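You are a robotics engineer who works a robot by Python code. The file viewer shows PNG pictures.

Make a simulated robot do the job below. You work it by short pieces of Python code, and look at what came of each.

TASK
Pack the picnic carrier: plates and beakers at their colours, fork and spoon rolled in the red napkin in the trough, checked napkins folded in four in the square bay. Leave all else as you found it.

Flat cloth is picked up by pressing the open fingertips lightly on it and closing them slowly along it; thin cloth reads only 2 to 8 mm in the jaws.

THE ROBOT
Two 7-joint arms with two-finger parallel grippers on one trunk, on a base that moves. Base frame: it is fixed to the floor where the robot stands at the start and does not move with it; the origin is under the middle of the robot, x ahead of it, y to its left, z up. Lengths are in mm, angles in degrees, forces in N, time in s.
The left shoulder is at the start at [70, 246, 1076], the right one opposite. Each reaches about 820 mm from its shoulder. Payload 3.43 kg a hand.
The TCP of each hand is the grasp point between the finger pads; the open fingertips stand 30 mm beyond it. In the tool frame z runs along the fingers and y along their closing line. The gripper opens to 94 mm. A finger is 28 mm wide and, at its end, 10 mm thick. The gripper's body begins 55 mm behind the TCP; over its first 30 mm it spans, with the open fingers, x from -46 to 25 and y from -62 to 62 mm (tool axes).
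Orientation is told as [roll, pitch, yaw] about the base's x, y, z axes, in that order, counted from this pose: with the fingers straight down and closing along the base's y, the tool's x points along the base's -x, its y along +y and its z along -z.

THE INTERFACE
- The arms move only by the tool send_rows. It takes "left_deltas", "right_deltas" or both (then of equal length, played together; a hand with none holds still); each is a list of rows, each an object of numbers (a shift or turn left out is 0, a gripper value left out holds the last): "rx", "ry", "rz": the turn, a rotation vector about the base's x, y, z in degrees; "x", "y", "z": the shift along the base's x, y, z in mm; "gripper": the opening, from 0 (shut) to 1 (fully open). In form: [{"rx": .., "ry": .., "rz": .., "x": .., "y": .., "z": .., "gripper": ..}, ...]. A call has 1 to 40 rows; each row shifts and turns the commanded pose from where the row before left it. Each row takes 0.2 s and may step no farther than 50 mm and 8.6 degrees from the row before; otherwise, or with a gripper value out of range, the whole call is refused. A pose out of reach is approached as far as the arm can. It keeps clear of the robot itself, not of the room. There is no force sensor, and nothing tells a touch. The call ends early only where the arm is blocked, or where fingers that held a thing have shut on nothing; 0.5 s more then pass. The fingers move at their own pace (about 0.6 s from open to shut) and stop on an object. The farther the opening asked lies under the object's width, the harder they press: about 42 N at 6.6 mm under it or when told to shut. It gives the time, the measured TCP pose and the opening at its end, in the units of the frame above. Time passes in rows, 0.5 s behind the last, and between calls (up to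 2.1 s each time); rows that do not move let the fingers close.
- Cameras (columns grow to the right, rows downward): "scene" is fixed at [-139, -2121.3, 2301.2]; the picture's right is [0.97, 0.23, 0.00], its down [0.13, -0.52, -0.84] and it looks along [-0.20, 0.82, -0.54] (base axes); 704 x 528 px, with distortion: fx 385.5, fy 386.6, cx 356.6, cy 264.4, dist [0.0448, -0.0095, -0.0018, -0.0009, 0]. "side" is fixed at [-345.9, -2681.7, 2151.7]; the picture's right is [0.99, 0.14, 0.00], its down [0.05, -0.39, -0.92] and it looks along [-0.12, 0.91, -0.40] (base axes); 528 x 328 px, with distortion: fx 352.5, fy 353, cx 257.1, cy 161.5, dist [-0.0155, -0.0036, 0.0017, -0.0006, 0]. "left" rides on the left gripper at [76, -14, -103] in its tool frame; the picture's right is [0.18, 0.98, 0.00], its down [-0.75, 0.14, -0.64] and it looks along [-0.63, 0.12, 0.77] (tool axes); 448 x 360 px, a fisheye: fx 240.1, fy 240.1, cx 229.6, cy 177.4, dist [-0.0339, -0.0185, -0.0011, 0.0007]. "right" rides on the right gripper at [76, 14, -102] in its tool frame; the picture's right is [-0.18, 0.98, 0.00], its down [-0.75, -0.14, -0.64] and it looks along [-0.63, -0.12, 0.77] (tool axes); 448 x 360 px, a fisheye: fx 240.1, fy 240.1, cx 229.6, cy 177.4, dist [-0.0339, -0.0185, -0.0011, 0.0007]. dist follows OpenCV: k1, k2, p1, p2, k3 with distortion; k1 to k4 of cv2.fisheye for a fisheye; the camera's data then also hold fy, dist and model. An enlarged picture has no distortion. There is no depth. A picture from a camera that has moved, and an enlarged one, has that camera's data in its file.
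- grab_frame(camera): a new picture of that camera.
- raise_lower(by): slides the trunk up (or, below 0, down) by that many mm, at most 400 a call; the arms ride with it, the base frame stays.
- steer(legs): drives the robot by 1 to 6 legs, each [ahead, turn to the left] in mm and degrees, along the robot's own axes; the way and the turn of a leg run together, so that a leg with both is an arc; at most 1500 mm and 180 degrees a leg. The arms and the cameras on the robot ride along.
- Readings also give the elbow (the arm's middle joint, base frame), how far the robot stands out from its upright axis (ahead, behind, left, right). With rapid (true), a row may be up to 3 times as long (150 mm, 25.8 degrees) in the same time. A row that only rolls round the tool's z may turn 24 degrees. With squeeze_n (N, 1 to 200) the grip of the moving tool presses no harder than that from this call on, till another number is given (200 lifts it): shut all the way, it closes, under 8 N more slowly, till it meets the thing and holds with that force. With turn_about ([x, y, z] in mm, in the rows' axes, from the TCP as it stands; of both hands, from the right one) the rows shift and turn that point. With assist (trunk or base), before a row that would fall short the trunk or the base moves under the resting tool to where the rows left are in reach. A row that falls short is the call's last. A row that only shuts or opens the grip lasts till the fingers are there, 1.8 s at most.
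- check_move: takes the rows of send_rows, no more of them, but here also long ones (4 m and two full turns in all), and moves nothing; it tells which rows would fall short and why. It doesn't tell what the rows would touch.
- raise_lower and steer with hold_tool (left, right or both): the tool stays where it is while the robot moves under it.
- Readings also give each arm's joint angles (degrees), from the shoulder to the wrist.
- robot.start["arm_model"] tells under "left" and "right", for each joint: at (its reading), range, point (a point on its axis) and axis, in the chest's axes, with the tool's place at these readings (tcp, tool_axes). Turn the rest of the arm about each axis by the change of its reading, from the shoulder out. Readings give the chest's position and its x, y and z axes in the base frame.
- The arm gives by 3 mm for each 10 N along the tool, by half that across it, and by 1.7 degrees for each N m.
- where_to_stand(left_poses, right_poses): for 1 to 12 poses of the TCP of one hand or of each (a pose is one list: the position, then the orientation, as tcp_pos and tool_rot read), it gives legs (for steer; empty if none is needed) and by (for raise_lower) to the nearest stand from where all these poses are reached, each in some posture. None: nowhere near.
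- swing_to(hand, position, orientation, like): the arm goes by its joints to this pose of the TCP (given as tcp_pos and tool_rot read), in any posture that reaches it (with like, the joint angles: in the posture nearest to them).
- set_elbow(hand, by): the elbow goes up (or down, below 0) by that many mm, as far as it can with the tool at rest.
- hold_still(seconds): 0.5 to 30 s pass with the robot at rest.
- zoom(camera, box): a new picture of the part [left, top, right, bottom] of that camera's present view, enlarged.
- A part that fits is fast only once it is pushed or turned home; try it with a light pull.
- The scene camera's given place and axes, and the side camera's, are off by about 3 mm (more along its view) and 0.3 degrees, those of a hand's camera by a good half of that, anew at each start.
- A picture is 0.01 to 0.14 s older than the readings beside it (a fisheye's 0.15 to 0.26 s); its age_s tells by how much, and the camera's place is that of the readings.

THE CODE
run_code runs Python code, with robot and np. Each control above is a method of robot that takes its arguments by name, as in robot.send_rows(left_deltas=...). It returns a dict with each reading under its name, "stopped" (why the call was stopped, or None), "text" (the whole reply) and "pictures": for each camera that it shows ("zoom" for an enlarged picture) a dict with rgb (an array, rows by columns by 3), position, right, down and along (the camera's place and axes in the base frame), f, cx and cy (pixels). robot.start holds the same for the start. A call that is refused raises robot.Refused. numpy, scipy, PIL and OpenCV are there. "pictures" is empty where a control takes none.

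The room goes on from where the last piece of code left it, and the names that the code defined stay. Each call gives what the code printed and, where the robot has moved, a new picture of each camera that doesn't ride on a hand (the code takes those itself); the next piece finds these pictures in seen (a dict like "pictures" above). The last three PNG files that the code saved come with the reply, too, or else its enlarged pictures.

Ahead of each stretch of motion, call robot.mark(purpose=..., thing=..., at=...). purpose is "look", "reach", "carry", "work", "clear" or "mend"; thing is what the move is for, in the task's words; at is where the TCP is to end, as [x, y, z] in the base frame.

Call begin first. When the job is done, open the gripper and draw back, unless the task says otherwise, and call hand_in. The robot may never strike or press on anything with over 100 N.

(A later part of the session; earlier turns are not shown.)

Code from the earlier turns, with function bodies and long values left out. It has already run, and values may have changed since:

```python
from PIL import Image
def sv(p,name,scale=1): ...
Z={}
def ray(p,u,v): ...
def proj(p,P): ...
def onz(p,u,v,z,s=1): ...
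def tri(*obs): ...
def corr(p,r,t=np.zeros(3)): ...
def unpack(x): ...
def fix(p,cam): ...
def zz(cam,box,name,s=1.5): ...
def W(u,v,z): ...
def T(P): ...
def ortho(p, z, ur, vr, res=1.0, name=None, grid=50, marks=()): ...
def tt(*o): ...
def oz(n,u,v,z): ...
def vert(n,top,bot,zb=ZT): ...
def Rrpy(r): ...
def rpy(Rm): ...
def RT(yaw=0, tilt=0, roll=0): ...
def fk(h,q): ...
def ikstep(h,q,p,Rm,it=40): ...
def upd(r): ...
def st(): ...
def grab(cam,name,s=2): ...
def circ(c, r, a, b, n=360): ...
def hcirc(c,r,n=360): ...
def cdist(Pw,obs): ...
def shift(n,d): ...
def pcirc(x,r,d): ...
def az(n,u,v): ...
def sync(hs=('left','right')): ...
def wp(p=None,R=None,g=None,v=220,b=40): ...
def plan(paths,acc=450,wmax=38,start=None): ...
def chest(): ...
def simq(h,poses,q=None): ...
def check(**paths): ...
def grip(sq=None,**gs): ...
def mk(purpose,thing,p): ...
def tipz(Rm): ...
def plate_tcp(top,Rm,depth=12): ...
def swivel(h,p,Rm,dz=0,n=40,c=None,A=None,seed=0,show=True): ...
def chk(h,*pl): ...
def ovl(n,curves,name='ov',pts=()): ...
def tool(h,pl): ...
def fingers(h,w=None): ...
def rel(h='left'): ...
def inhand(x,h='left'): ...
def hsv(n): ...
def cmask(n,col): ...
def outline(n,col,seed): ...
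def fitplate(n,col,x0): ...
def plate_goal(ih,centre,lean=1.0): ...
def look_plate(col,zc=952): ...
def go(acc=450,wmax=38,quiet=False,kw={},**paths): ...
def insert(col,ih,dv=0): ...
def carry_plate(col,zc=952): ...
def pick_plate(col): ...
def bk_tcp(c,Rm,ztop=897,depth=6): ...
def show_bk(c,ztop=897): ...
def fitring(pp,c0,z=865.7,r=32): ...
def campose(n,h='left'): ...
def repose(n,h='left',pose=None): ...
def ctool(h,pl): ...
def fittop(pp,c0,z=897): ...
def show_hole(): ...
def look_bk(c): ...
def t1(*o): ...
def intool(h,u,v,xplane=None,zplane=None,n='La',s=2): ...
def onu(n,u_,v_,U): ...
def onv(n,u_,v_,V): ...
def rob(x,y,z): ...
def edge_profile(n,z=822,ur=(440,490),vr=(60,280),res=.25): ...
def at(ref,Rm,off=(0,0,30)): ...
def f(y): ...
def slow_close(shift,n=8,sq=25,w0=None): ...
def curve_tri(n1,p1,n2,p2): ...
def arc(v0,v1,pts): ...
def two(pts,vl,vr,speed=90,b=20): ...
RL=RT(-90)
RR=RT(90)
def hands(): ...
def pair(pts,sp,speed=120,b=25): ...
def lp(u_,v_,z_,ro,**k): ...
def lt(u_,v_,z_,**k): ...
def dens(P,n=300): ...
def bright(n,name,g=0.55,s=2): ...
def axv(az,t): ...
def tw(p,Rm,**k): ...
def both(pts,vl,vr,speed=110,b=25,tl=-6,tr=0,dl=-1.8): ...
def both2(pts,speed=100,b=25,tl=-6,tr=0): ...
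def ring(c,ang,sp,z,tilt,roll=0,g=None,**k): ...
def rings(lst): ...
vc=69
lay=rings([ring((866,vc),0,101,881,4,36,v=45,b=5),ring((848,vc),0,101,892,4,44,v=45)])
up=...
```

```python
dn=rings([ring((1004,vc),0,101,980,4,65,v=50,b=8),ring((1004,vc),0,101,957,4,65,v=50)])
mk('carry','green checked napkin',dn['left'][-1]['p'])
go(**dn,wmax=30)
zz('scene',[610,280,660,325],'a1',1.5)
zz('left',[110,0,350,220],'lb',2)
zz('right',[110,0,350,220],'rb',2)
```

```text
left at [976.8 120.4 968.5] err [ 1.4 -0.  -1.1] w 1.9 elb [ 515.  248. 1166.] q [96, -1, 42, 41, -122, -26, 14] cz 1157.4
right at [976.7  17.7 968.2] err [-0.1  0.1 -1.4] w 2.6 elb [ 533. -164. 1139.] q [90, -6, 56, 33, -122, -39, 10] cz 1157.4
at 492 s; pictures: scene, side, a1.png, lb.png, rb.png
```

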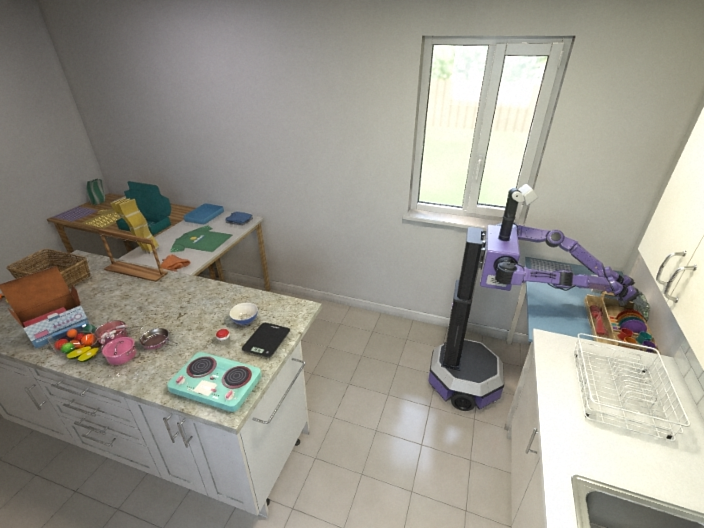

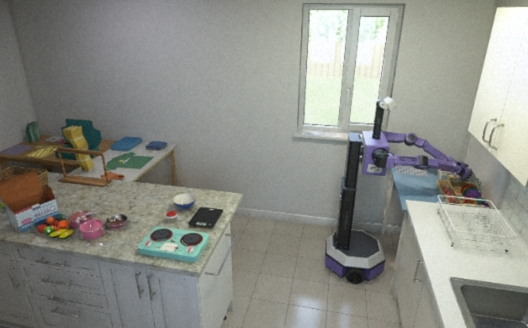

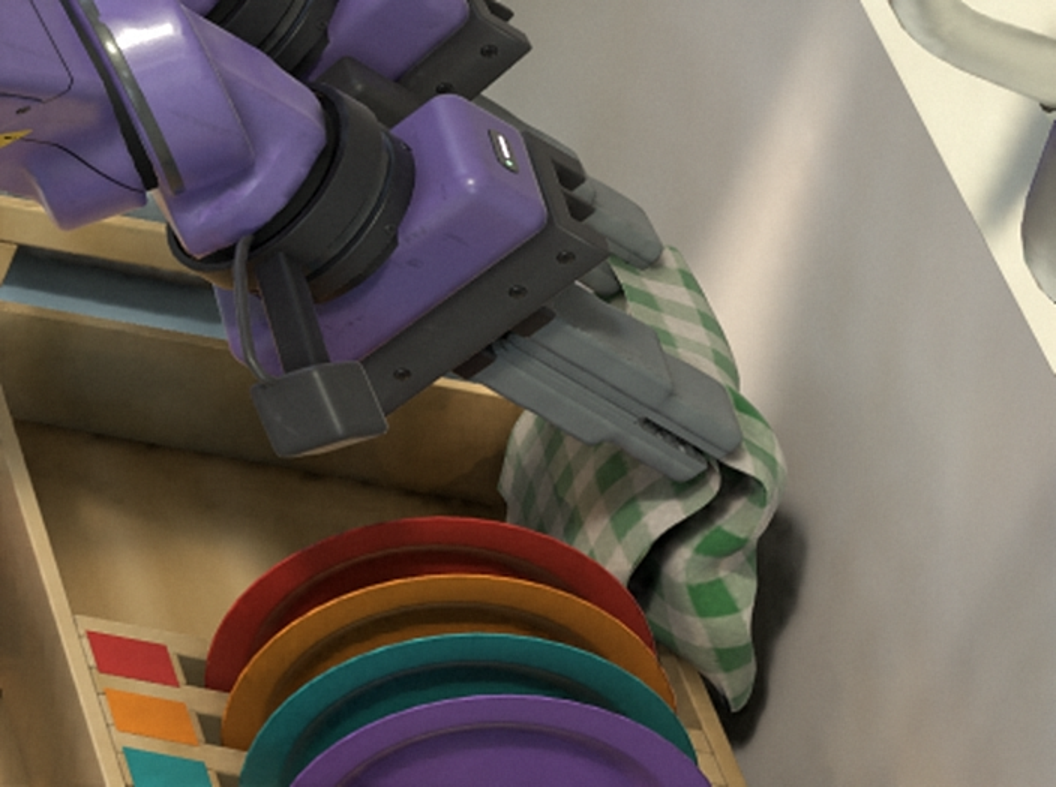

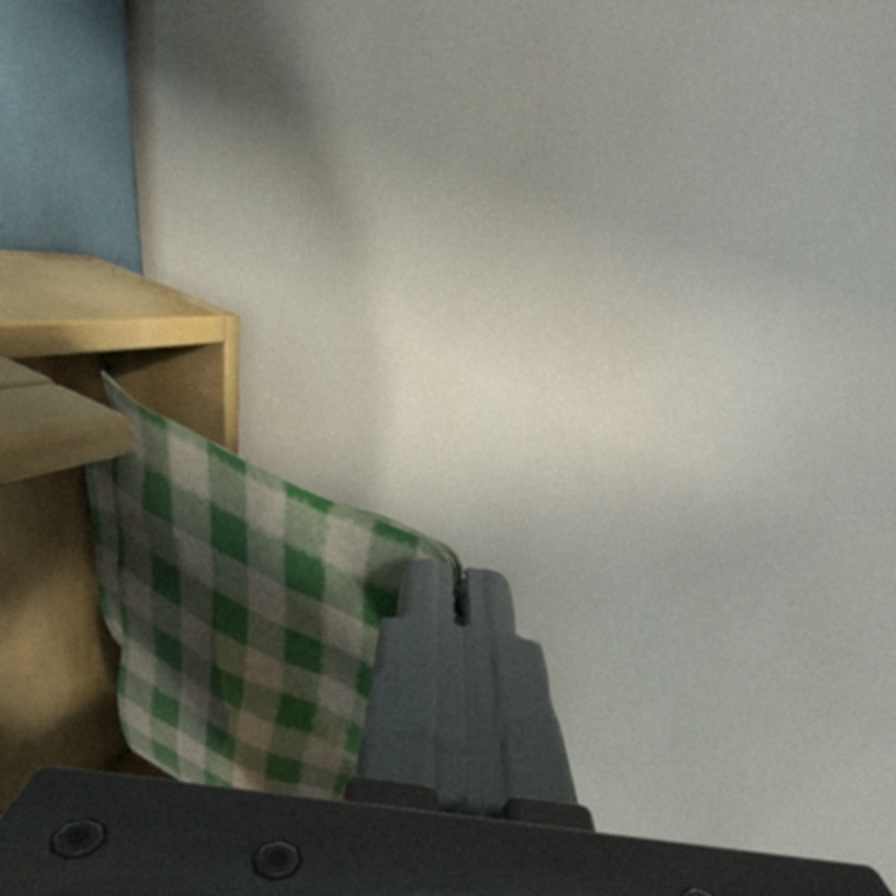

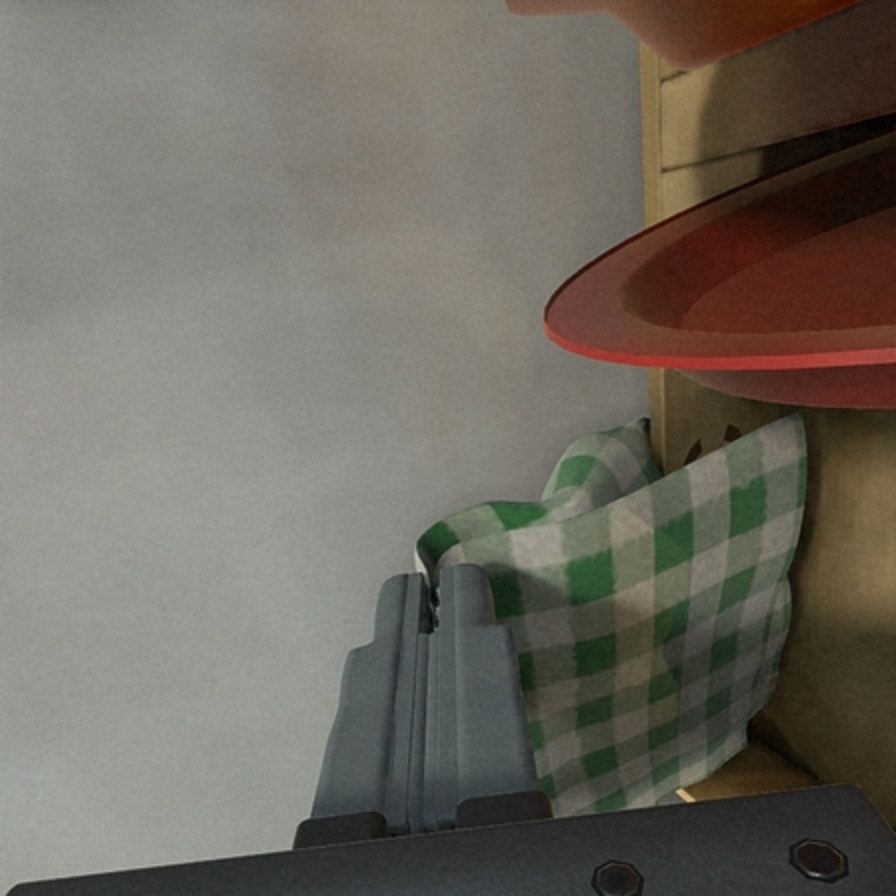

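```python
print('near tube',tt(('rb',800,413),('lb',130,748)),'A2',tt(('lb',103,370),('rb',746,745)))
lay=rings([ring((1003,vc),0,101,951,4,65,v=80,b=3),ring((982,vc),0,101,942,4,60,v=130,b=8),ring((958,vc),0,101,929,4,54,v=130,b=8),ring((936,vc),0,101,909,4,47,v=120,b=8),ring((914,vc),0,101,882,4,40,v=100,b=8),ring((894,vc),0,101,858,4,34,v=60)])
check(**lay)
mk('carry','green checked napkin',lay['left'][-1]['p'])
go(**lay,wmax=35)
zz('scene',[605,295,641,325],'a3',1.5)
zz('left',[160,80,330,230],'lb',2)
zz('right',[140,80,310,230],'rb',2)
```

```text
near tube (array([999.,   6., 846.]), [1.2, 1.2]) A2 (array([1008.,  143.,  842.]), [0.2, 0.2])
left rows 9 qmin [  96.   -0.   42.   43. -124.  -41.  -21.] qmax [103.   8.  48.  60. -77. -27.  16.] err 0.1 elbow v 251.0 292.0 z 1167.0
right rows 9 qmin [  90.   -6.   55.   34. -123.  -56.   -8.] qmax [ 94.   4.  64.  53. -90. -39.  11.] err 0.1 elbow v -215.0 -165.0 z 1138.0
every row is in reach
left at [877.7 121.  881.9] err [ 2.  -0.2 -0.9] w 1.9 elb [ 511.  291. 1181.] q [99, 8, 49, 58, -77, -42, -22] cz 1156.3
right at [877.2  16.8 881.9] err [ 0.   0.  -0.9] w 2.6 elb [ 541. -215. 1145.] q [90, 5, 65, 54, -90, -56, -8] cz 1156.3
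at 495 s; pictures: scene, side, a3.png, lb.png, rb.png
```

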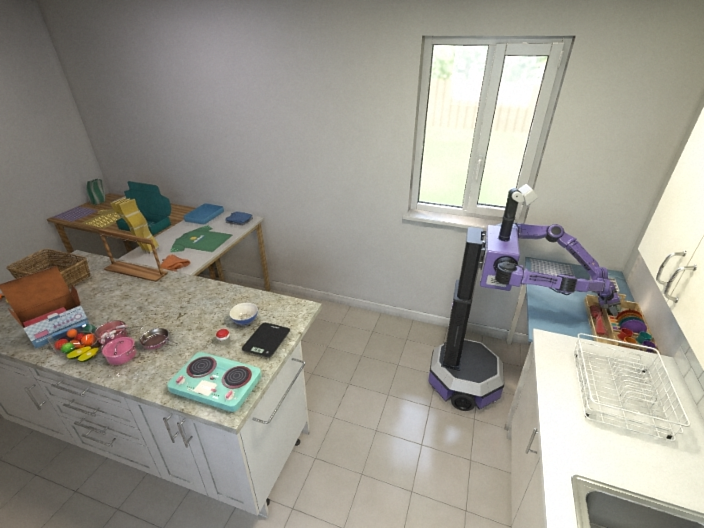

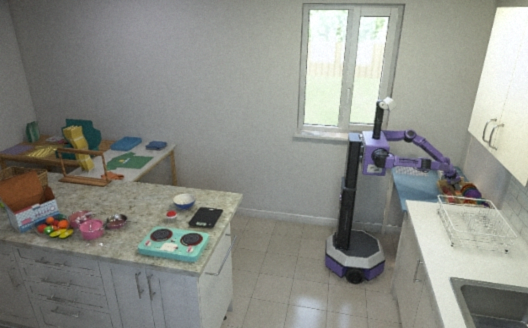

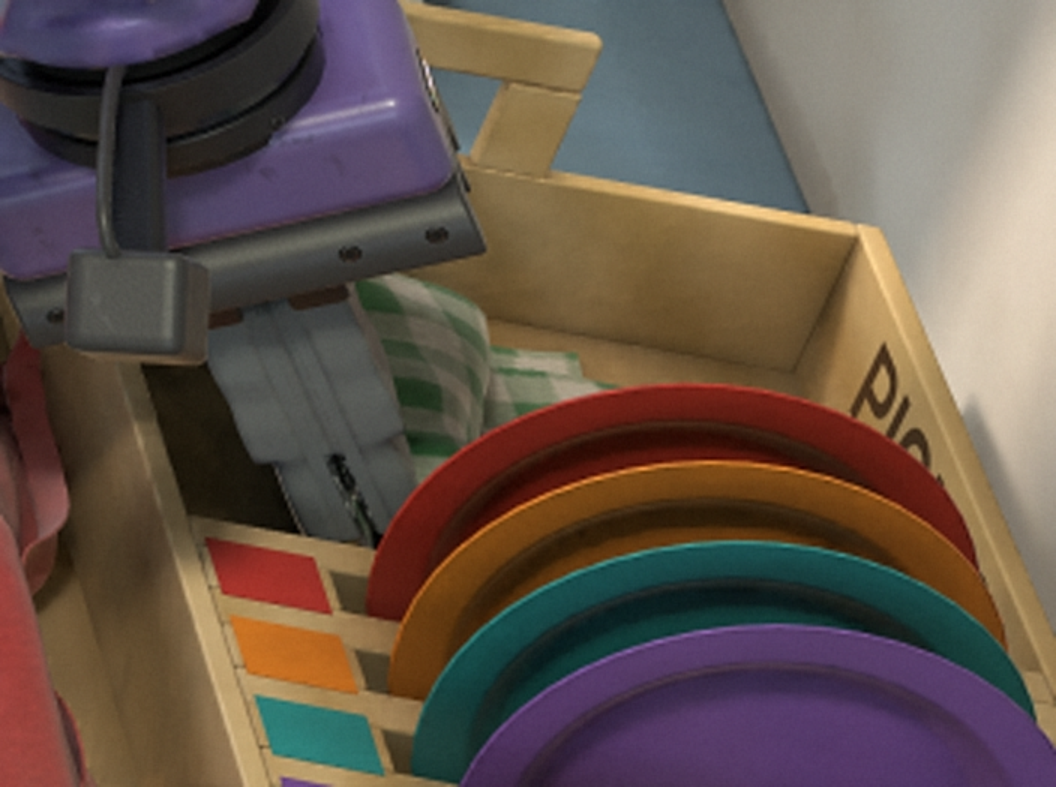

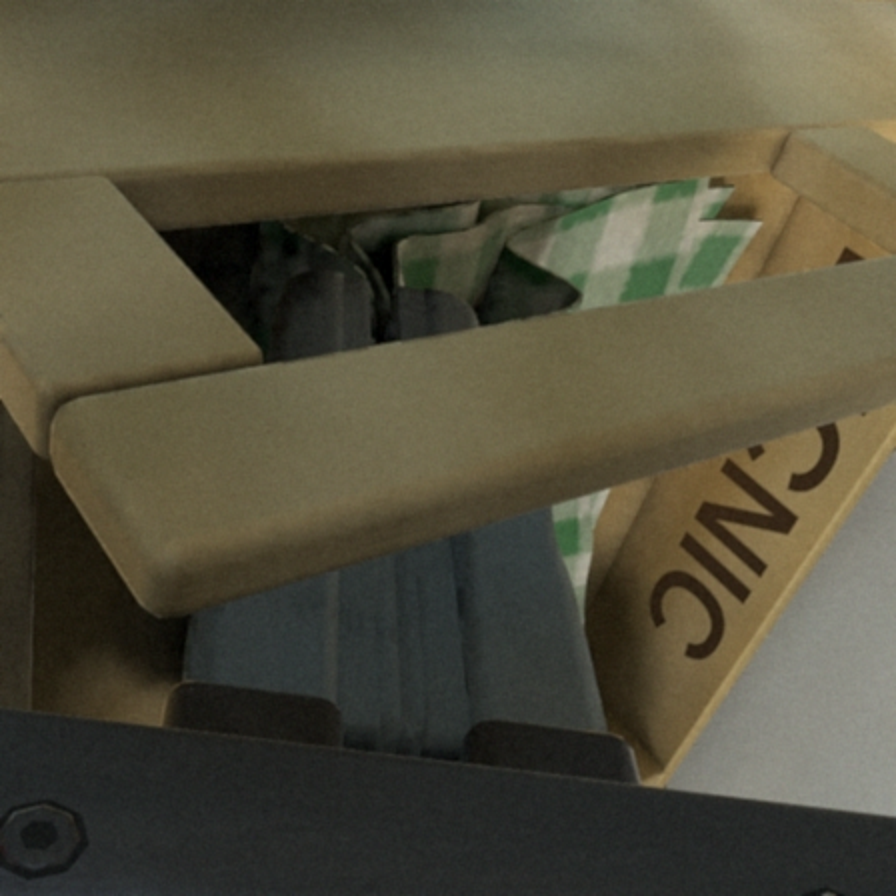

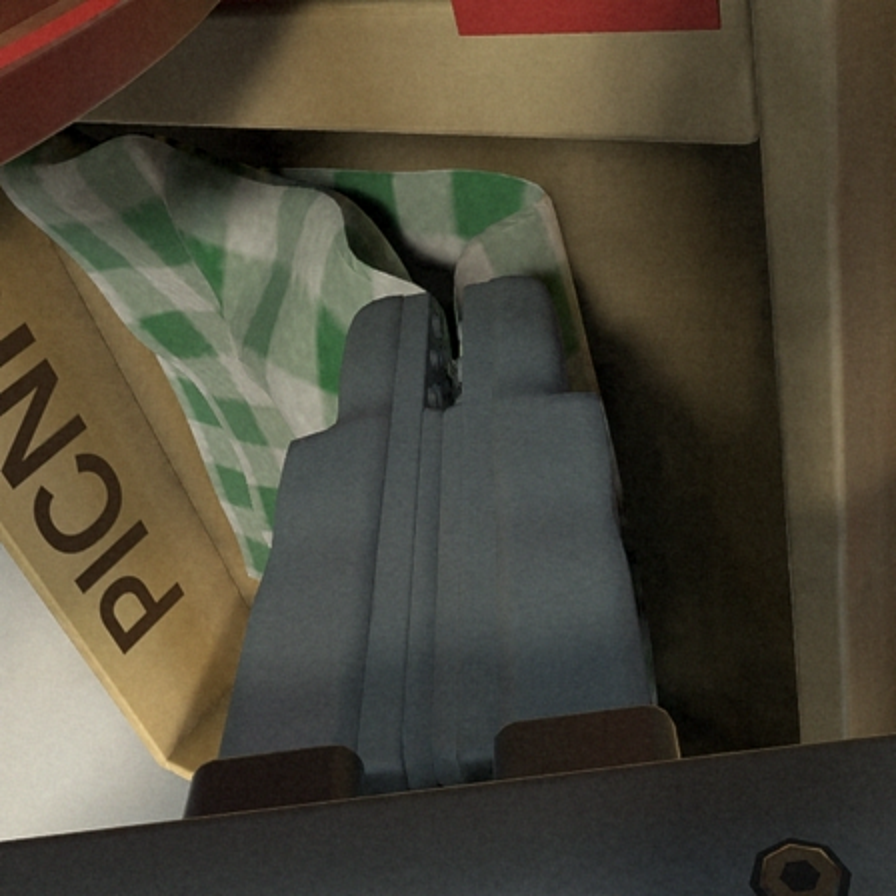

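```python
for p in ((710,178),(733,186),(761,221),(703,220)): print('corner',oz('lb',*p,835))
print('a3',oz('a3',578,354,833),oz('a3',615,387,835))
print('far tube end',oz('rb',2,178,845),oz('rb',2,178,855),'near tube',oz('rb',283,169,835),oz('rb',545,190,836))
zz('left',[245,95,320,150],'lc',2); bright('lc','b2',0.7)
zz('right',[100,80,220,200],'rb2',2); bright('rb2','b1',0.7)
```

```text
corner [983.  134.6 835. ]
corner [990.8 132.6 835. ]
corner [1005.1  124.4  835. ]
corner [986.6 126.1 835. ]
a3 [967.8 140.8 833. ] [972.5 125.9 835. ]
far tube end [1004.3    2.1  845. ] [986.2  -4.  855. ] near tube [942.    2.1 835. ] [892.6   2.  836. ]
at 495 s; pictures: b2.png, rb2.png, b1.png
```

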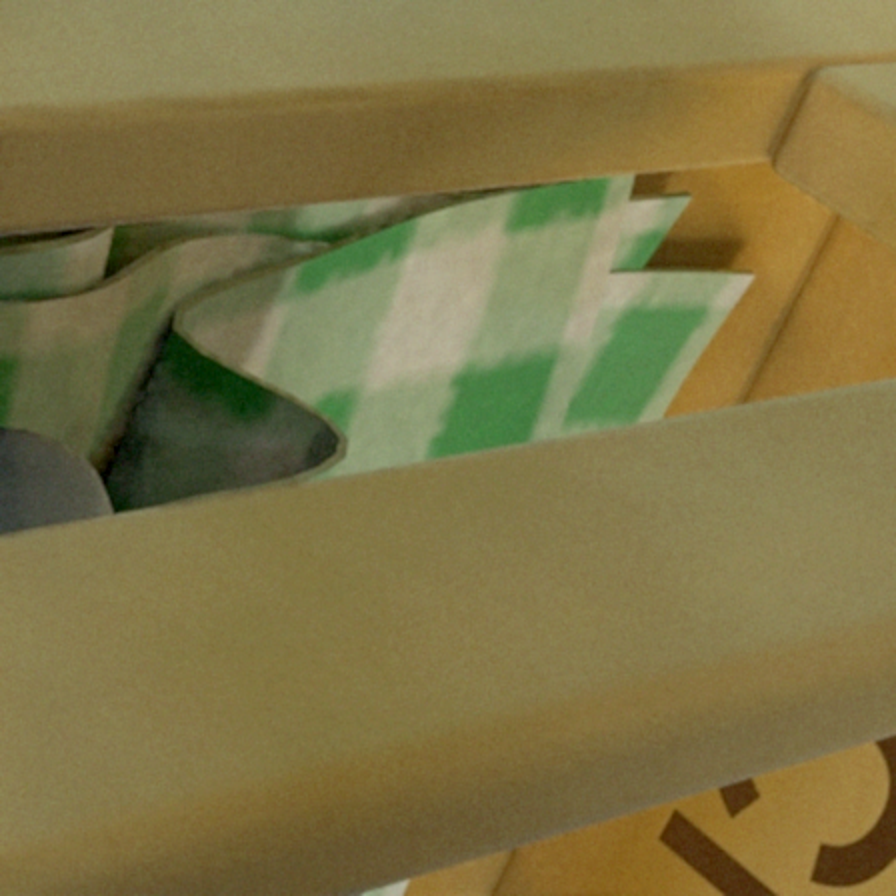

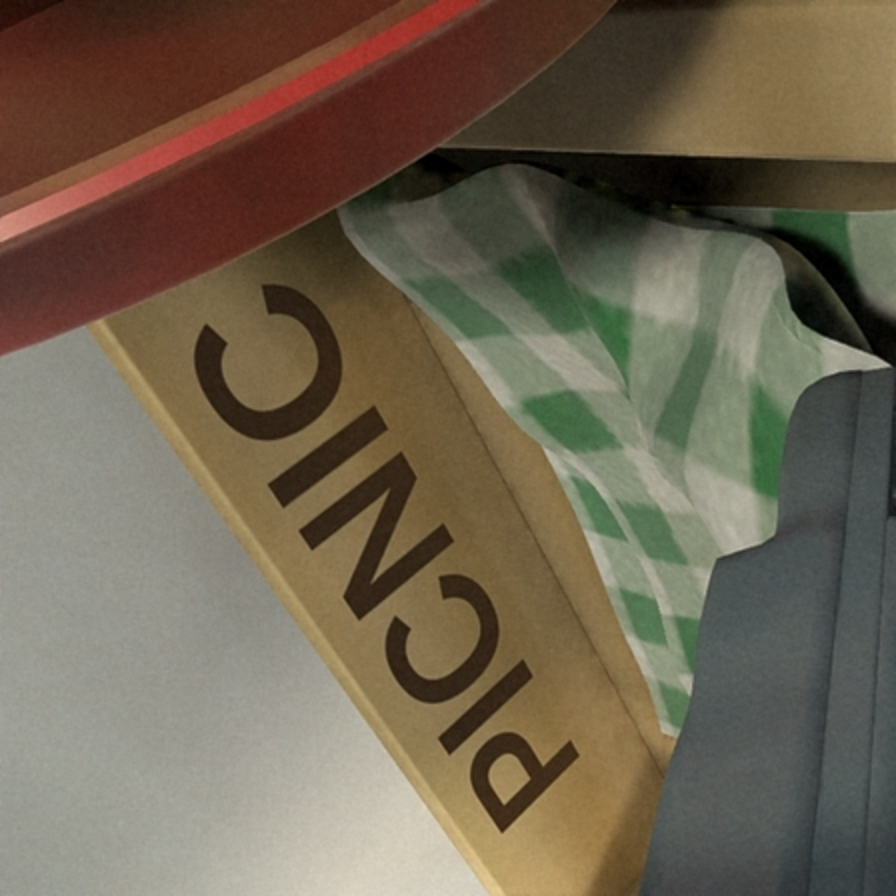

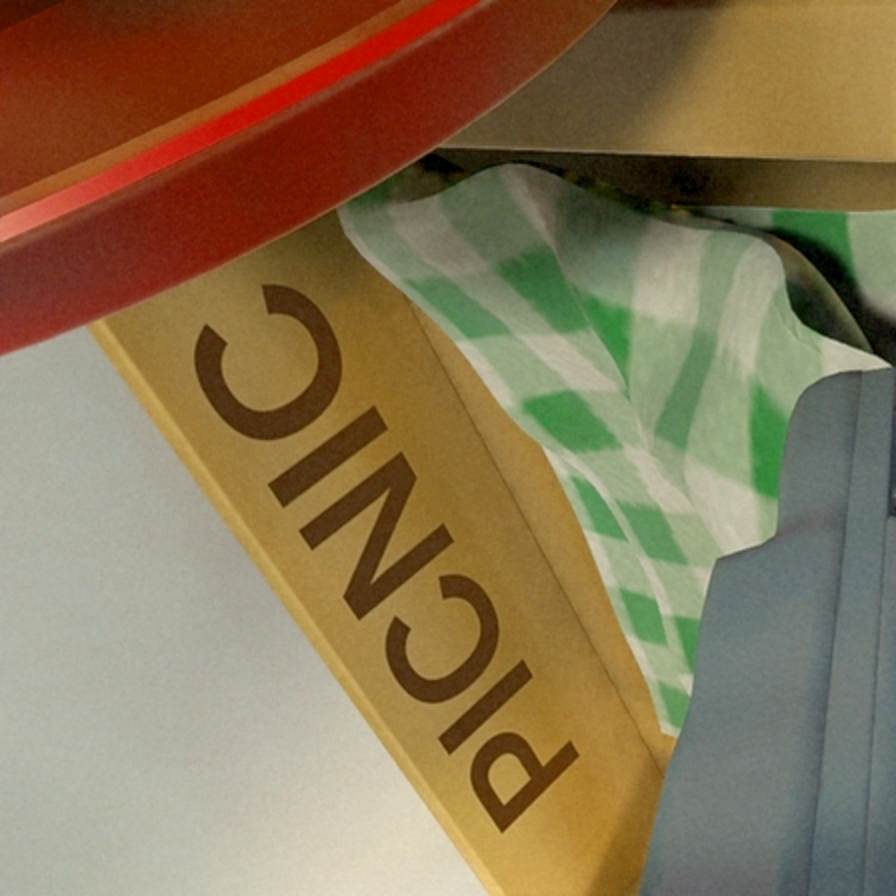

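```python
op=rings([ring((897,vc),0,101,861,4,33,g=14,v=15)])
outp=rings([ring((878,vc),0,101,886,4,33,g=14,v=60,b=10),ring((850,vc),0,112,945,4,30,g=20,v=120)])
mk('clear','green checked napkin',outp['left'][-1]['p'])
go(**op,quiet=True); go(**outp)
zz('scene',[605,295,641,325],'a3',1.5)
zz('left',[180,70,380,250],'lb',2)
zz('right',[80,70,280,250],'rb',2)
```

```text
left at [835.4 126.8 969.8] err [ 1.9  0.  -1.1] w 19.8 elb [ 490.  331. 1248.] q [112, 16, 52, 75, -70, -52, -19] cz 1157.6
right at [834.7  11.3 970.2] err [-0.3  0.1 -0.7] w 20.5 elb [ 538. -260. 1202.] q [101, 14, 70, 71, -81, -70, -2] cz 1157.6
at 498 s; pictures: scene, side, a3.png, lb.png, rb.png
```

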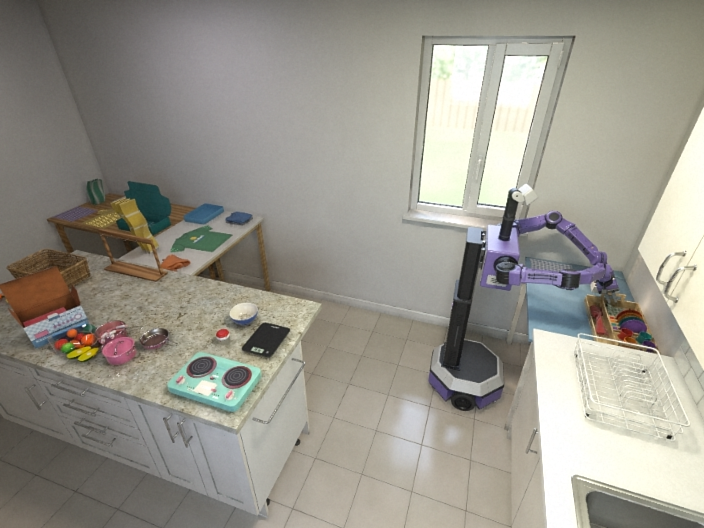

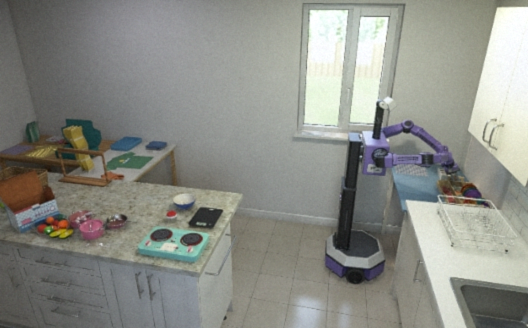

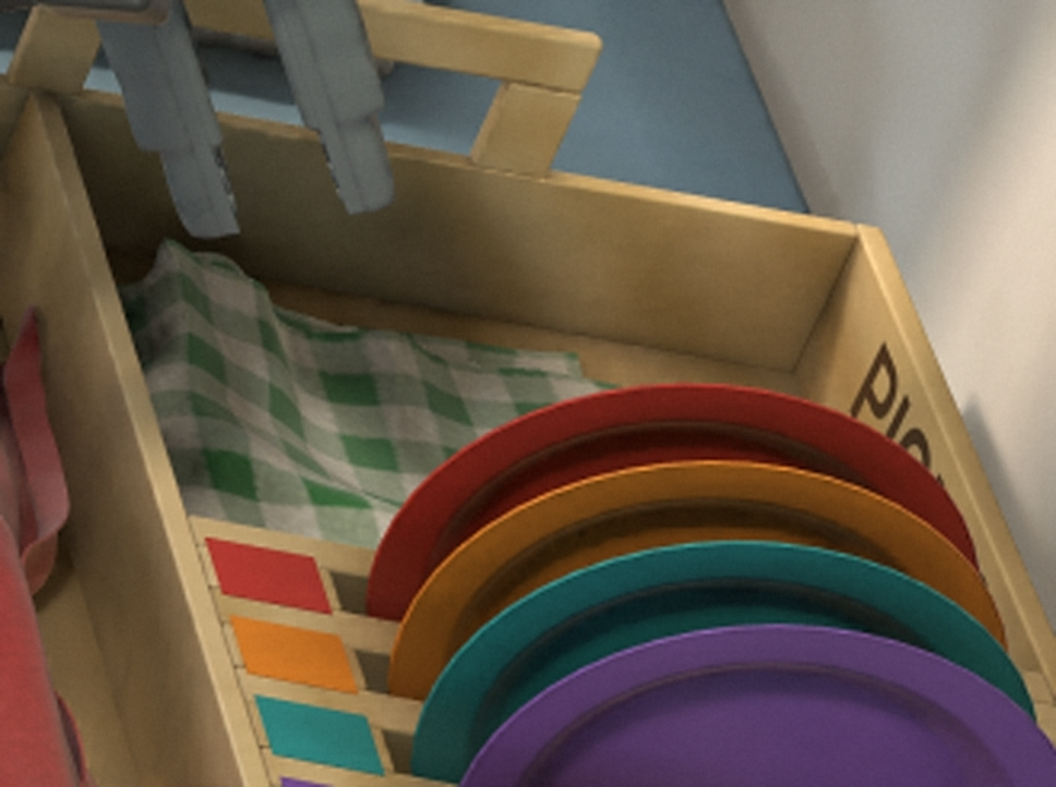

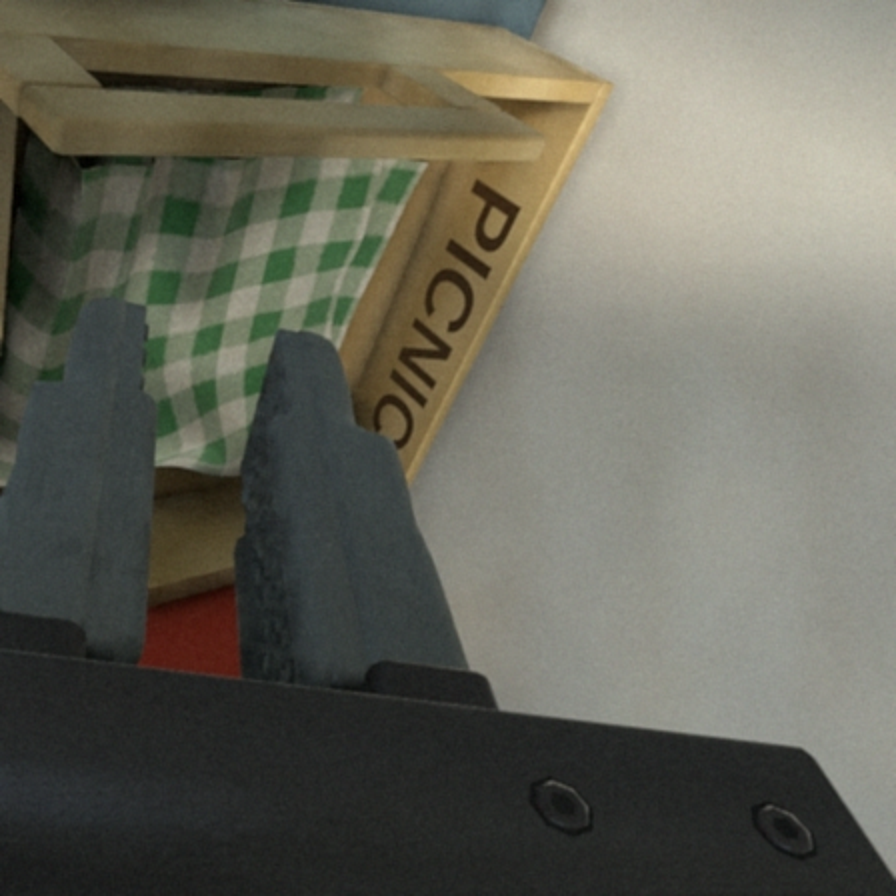

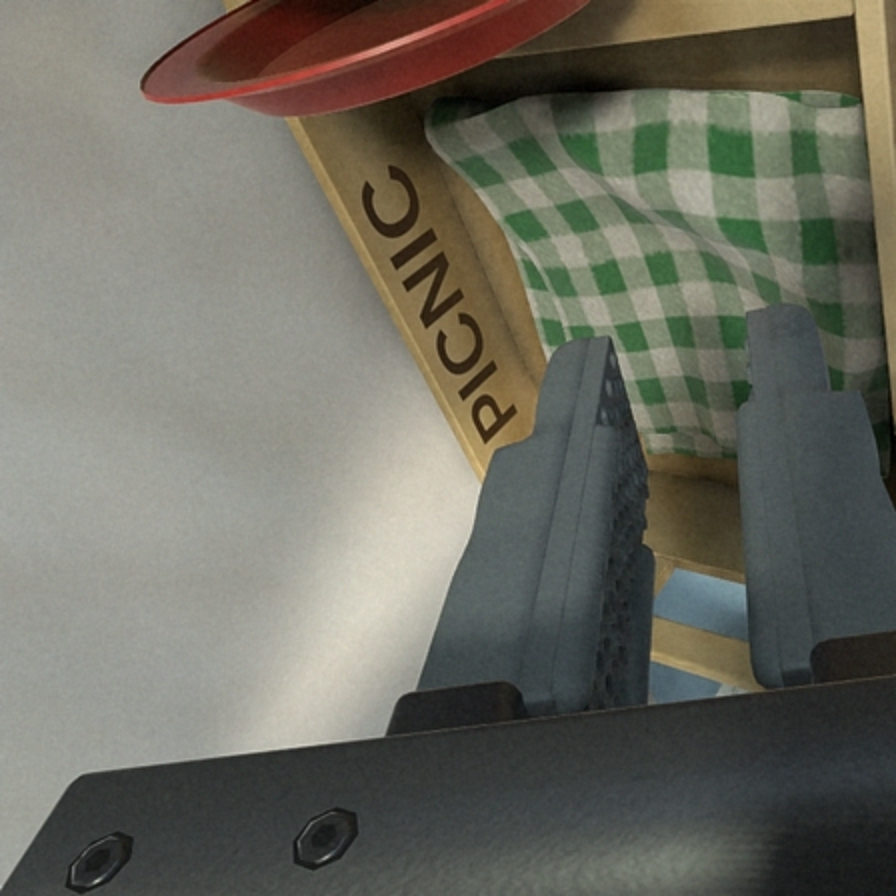

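```python
zz('left',[130,70,330,230],'lb',2); zz('right',[140,70,340,230],'rb',2)
bright('lb','b1',0.7); bright('rb','b2',0.7)
o1=ortho(Z['lb'],840,(820,1040),(-30,170),0.45,None,0); o2=ortho(Z['rb'],842,(820,1040),(-30,170),0.45,None,0)
ortho(Z['lb'],840,(820,1040),(-30,170),0.45,'o1',20); ortho(Z['rb'],842,(820,1040),(-30,170),0.45,'o2',20)
Image.fromarray(np.hstack([np.array(Image.open('o1.png')),np.array(Image.open('o2.png'))])).save('o3.png')
bright('lb','b1',0.7); bright('rb','b2',0.7)
Image.open('o3.png').save('o4.png')
```

```text
at 498 s; pictures: b1.png, b2.png, o4.png
```

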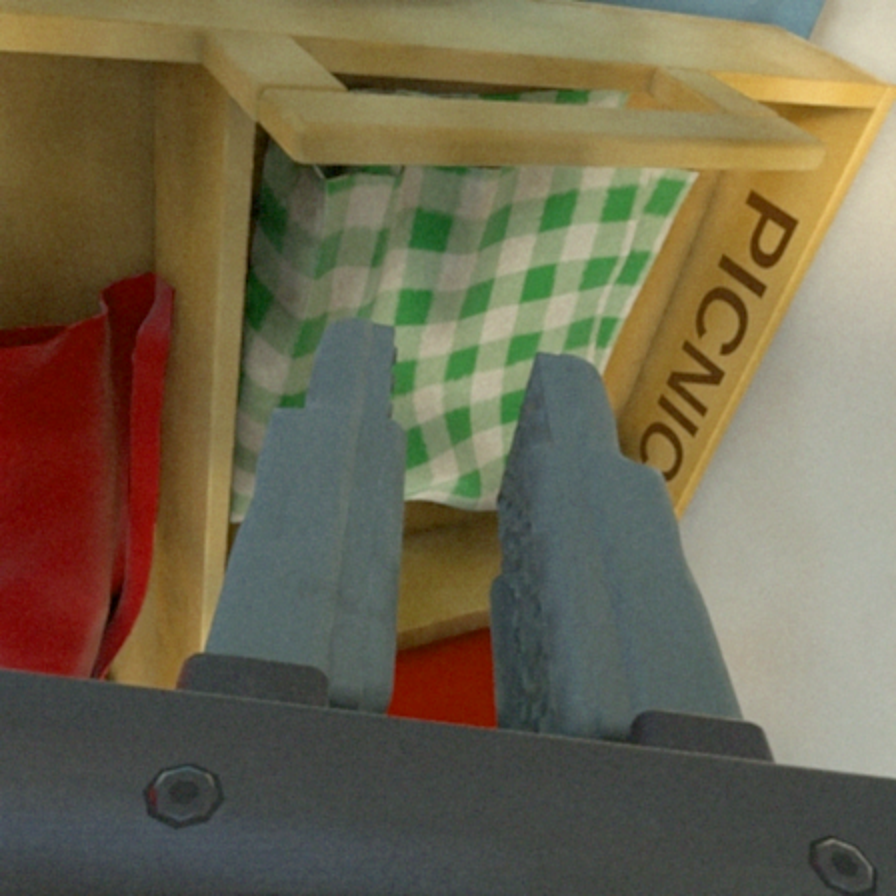

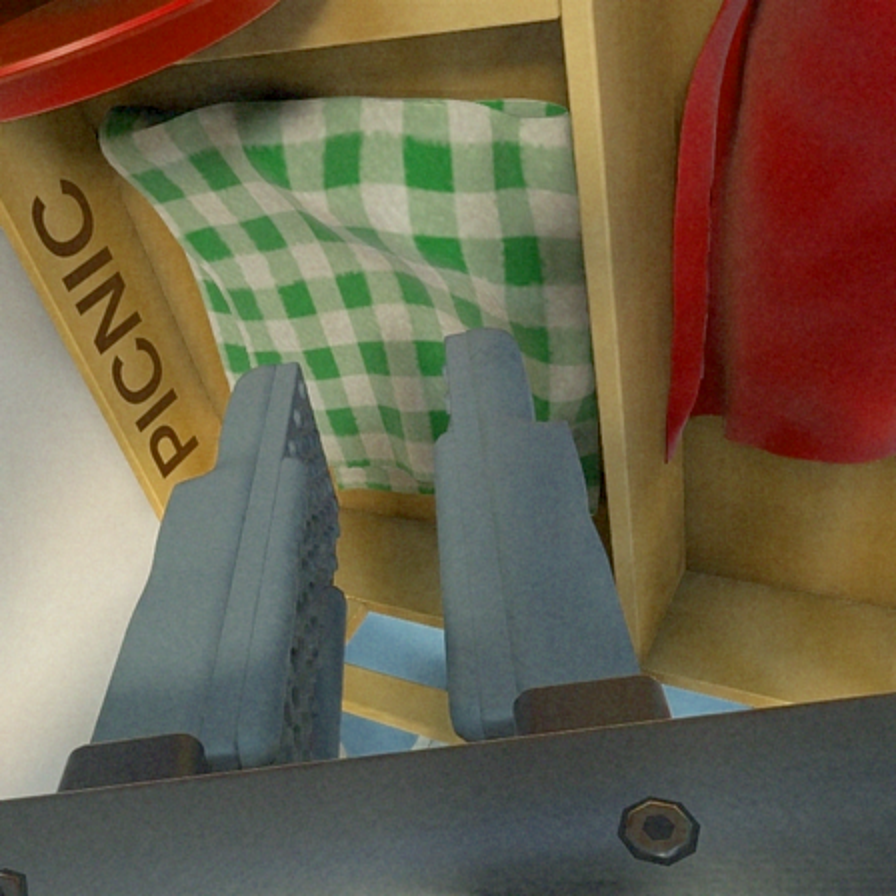

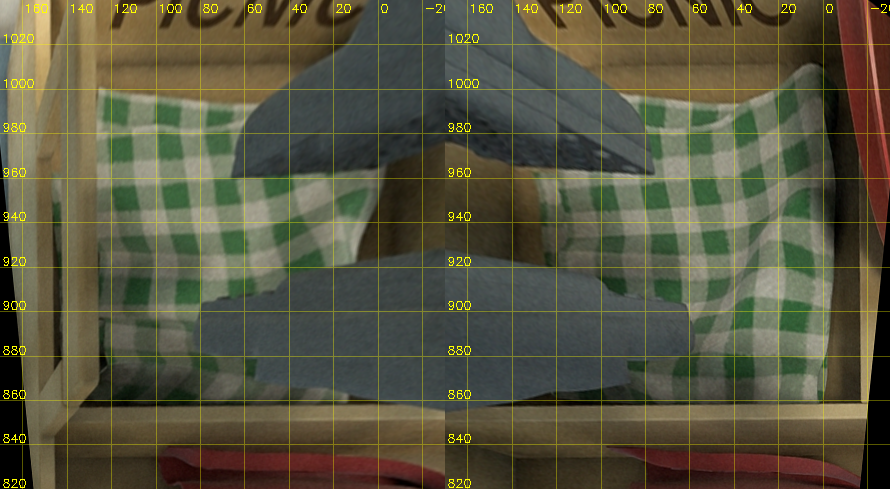

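```python
zz('scene',[520,252,585,290],'a1',1.5)
ortho(Z['a1'],821,(430,760),(280,620),0.45,'o1',50)
PL=[wp((720,260,945),RT(-90,0,12),60,v=200),wp((590,333,885),RL,80,v=180,b=20),wp((590,333,850.4),RL,80,v=60,b=0),wp((590,5,850.4),RL,80,v=120)]
PR=[wp((720,-70,975),RT(90,0,-12),30),wp((600,-150,940),RR,36),wp(),wp()]
check(left=PL,right=PR)
rows,poses=plan(dict(left=PL,right=PR)); o=simq('left',poses['left']); print([np.round(x[2]).tolist() for x in o][:16])
print(onv('ov',580,350,617),onv('ov',580,350,570))
```

```text
left rows 28 qmin [107.   4.  33.  78. -69. -71. -29.] qmax [127.  60.  53. 116. -56. -53.   6.] err 0.2 elbow v 270.0 506.0 z 1225.0
right rows 28 qmin [101.  15.  62.  73. -80. -89.  -2.] qmax [112.  53.  70. 121. -58. -71.   4.] err 0.1 elbow v -438.0 -265.0 z 1204.0
every row is in reach
[[487.0, 338.0, 1251.0], [479.0, 356.0, 1255.0], [466.0, 381.0, 1259.0], [452.0, 405.0, 1261.0], [436.0, 426.0, 1261.0], [421.0, 445.0, 1260.0], [405.0, 462.0, 1256.0], [389.0, 478.0, 1250.0], [371.0, 493.0, 1243.0], [356.0, 504.0, 1236.0], [355.0, 506.0, 1232.0], [358.0, 505.0, 1228.0], [363.0, 503.0, 1225.0], [371.0, 498.0, 1225.0], [386.0, 487.0, 1230.0], [401.0, 474.0, 1234.0]]
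[ 402.4  617.  1001.2] [ 396.8  570.  1023.5]
at 498 s; pictures: scene, side, a1.png, o1.png
```

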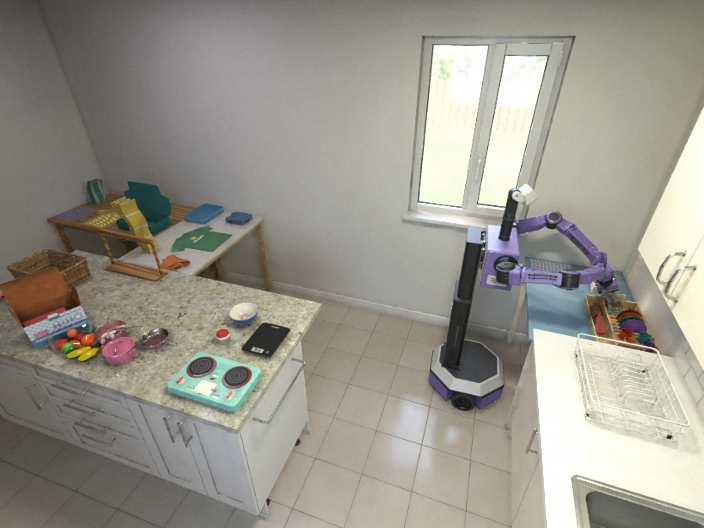

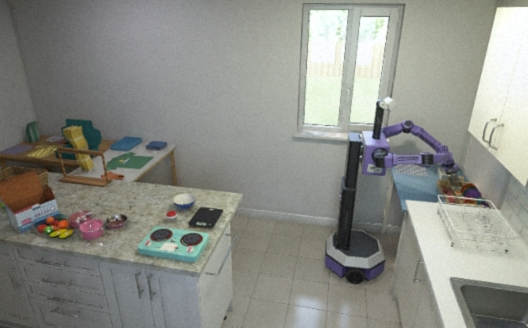

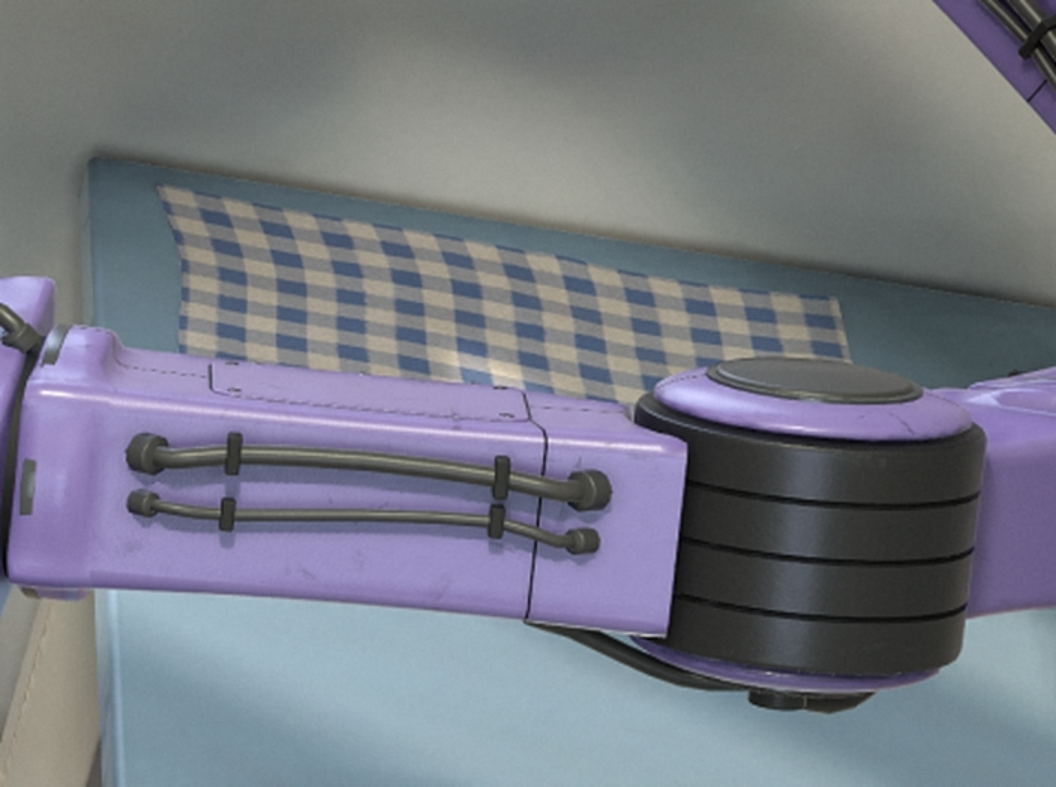

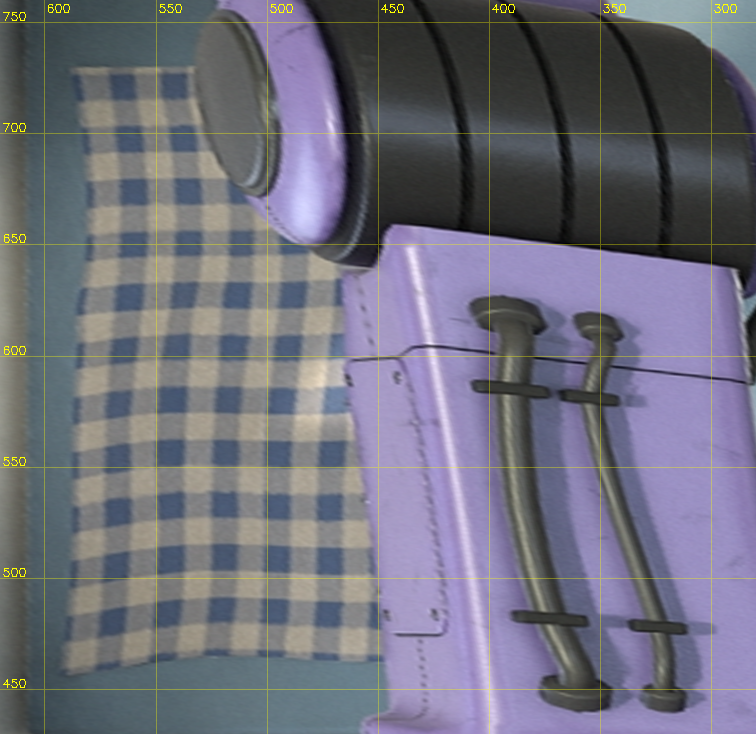

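```python
PL=[wp((760,190,968),RT(-90,2,16),45,v=200),wp((592,333,900),RL,80,v=200,b=25),wp((592,333,858),RL,80,v=90,b=4),wp((592,333,850.2),RL,80,v=30)]
PR=[wp((760,-40,975),RT(90,2,-16),28),wp((597,-135,945),RR,36),wp((594,-135,925)),wp()]
mk('reach','blue checked napkin',PL[-1]['p'])
go(left=PL,right=PR)
mk('carry','blue checked napkin',(590,5,850.2))
go(left=[wp((590,5,850.2),RL,v=130)],acc=200)
zz('scene',[525,275,600,330],'a1',1.5)
grab('left','L0'); grab('right','R0'); hands()
```

```text
left at [593.5 332.7 851.2] err [ 1.5 -0.3  1. ] w 80.0 elb [ 367.  502. 1221.] q [121, 58, 34, 113, -67, -67, -29] cz 1156.7
right at [ 593.4 -134.8  923.9] err [-0.6  0.2 -1.1] w 35.2 elb [ 462. -426. 1216.] q [111, 49, 61, 121, -61, -85, 6] cz 1156.7
left at [591.3   5.7 851.1] err [1.3 0.7 0.9] w 80.0 elb [ 506.  273. 1225.] q [107, 5, 54, 97, -57, -65, 6] cz 1157.4
at 505 s; pictures: scene, side, L0.png, R0.png, both.png
```

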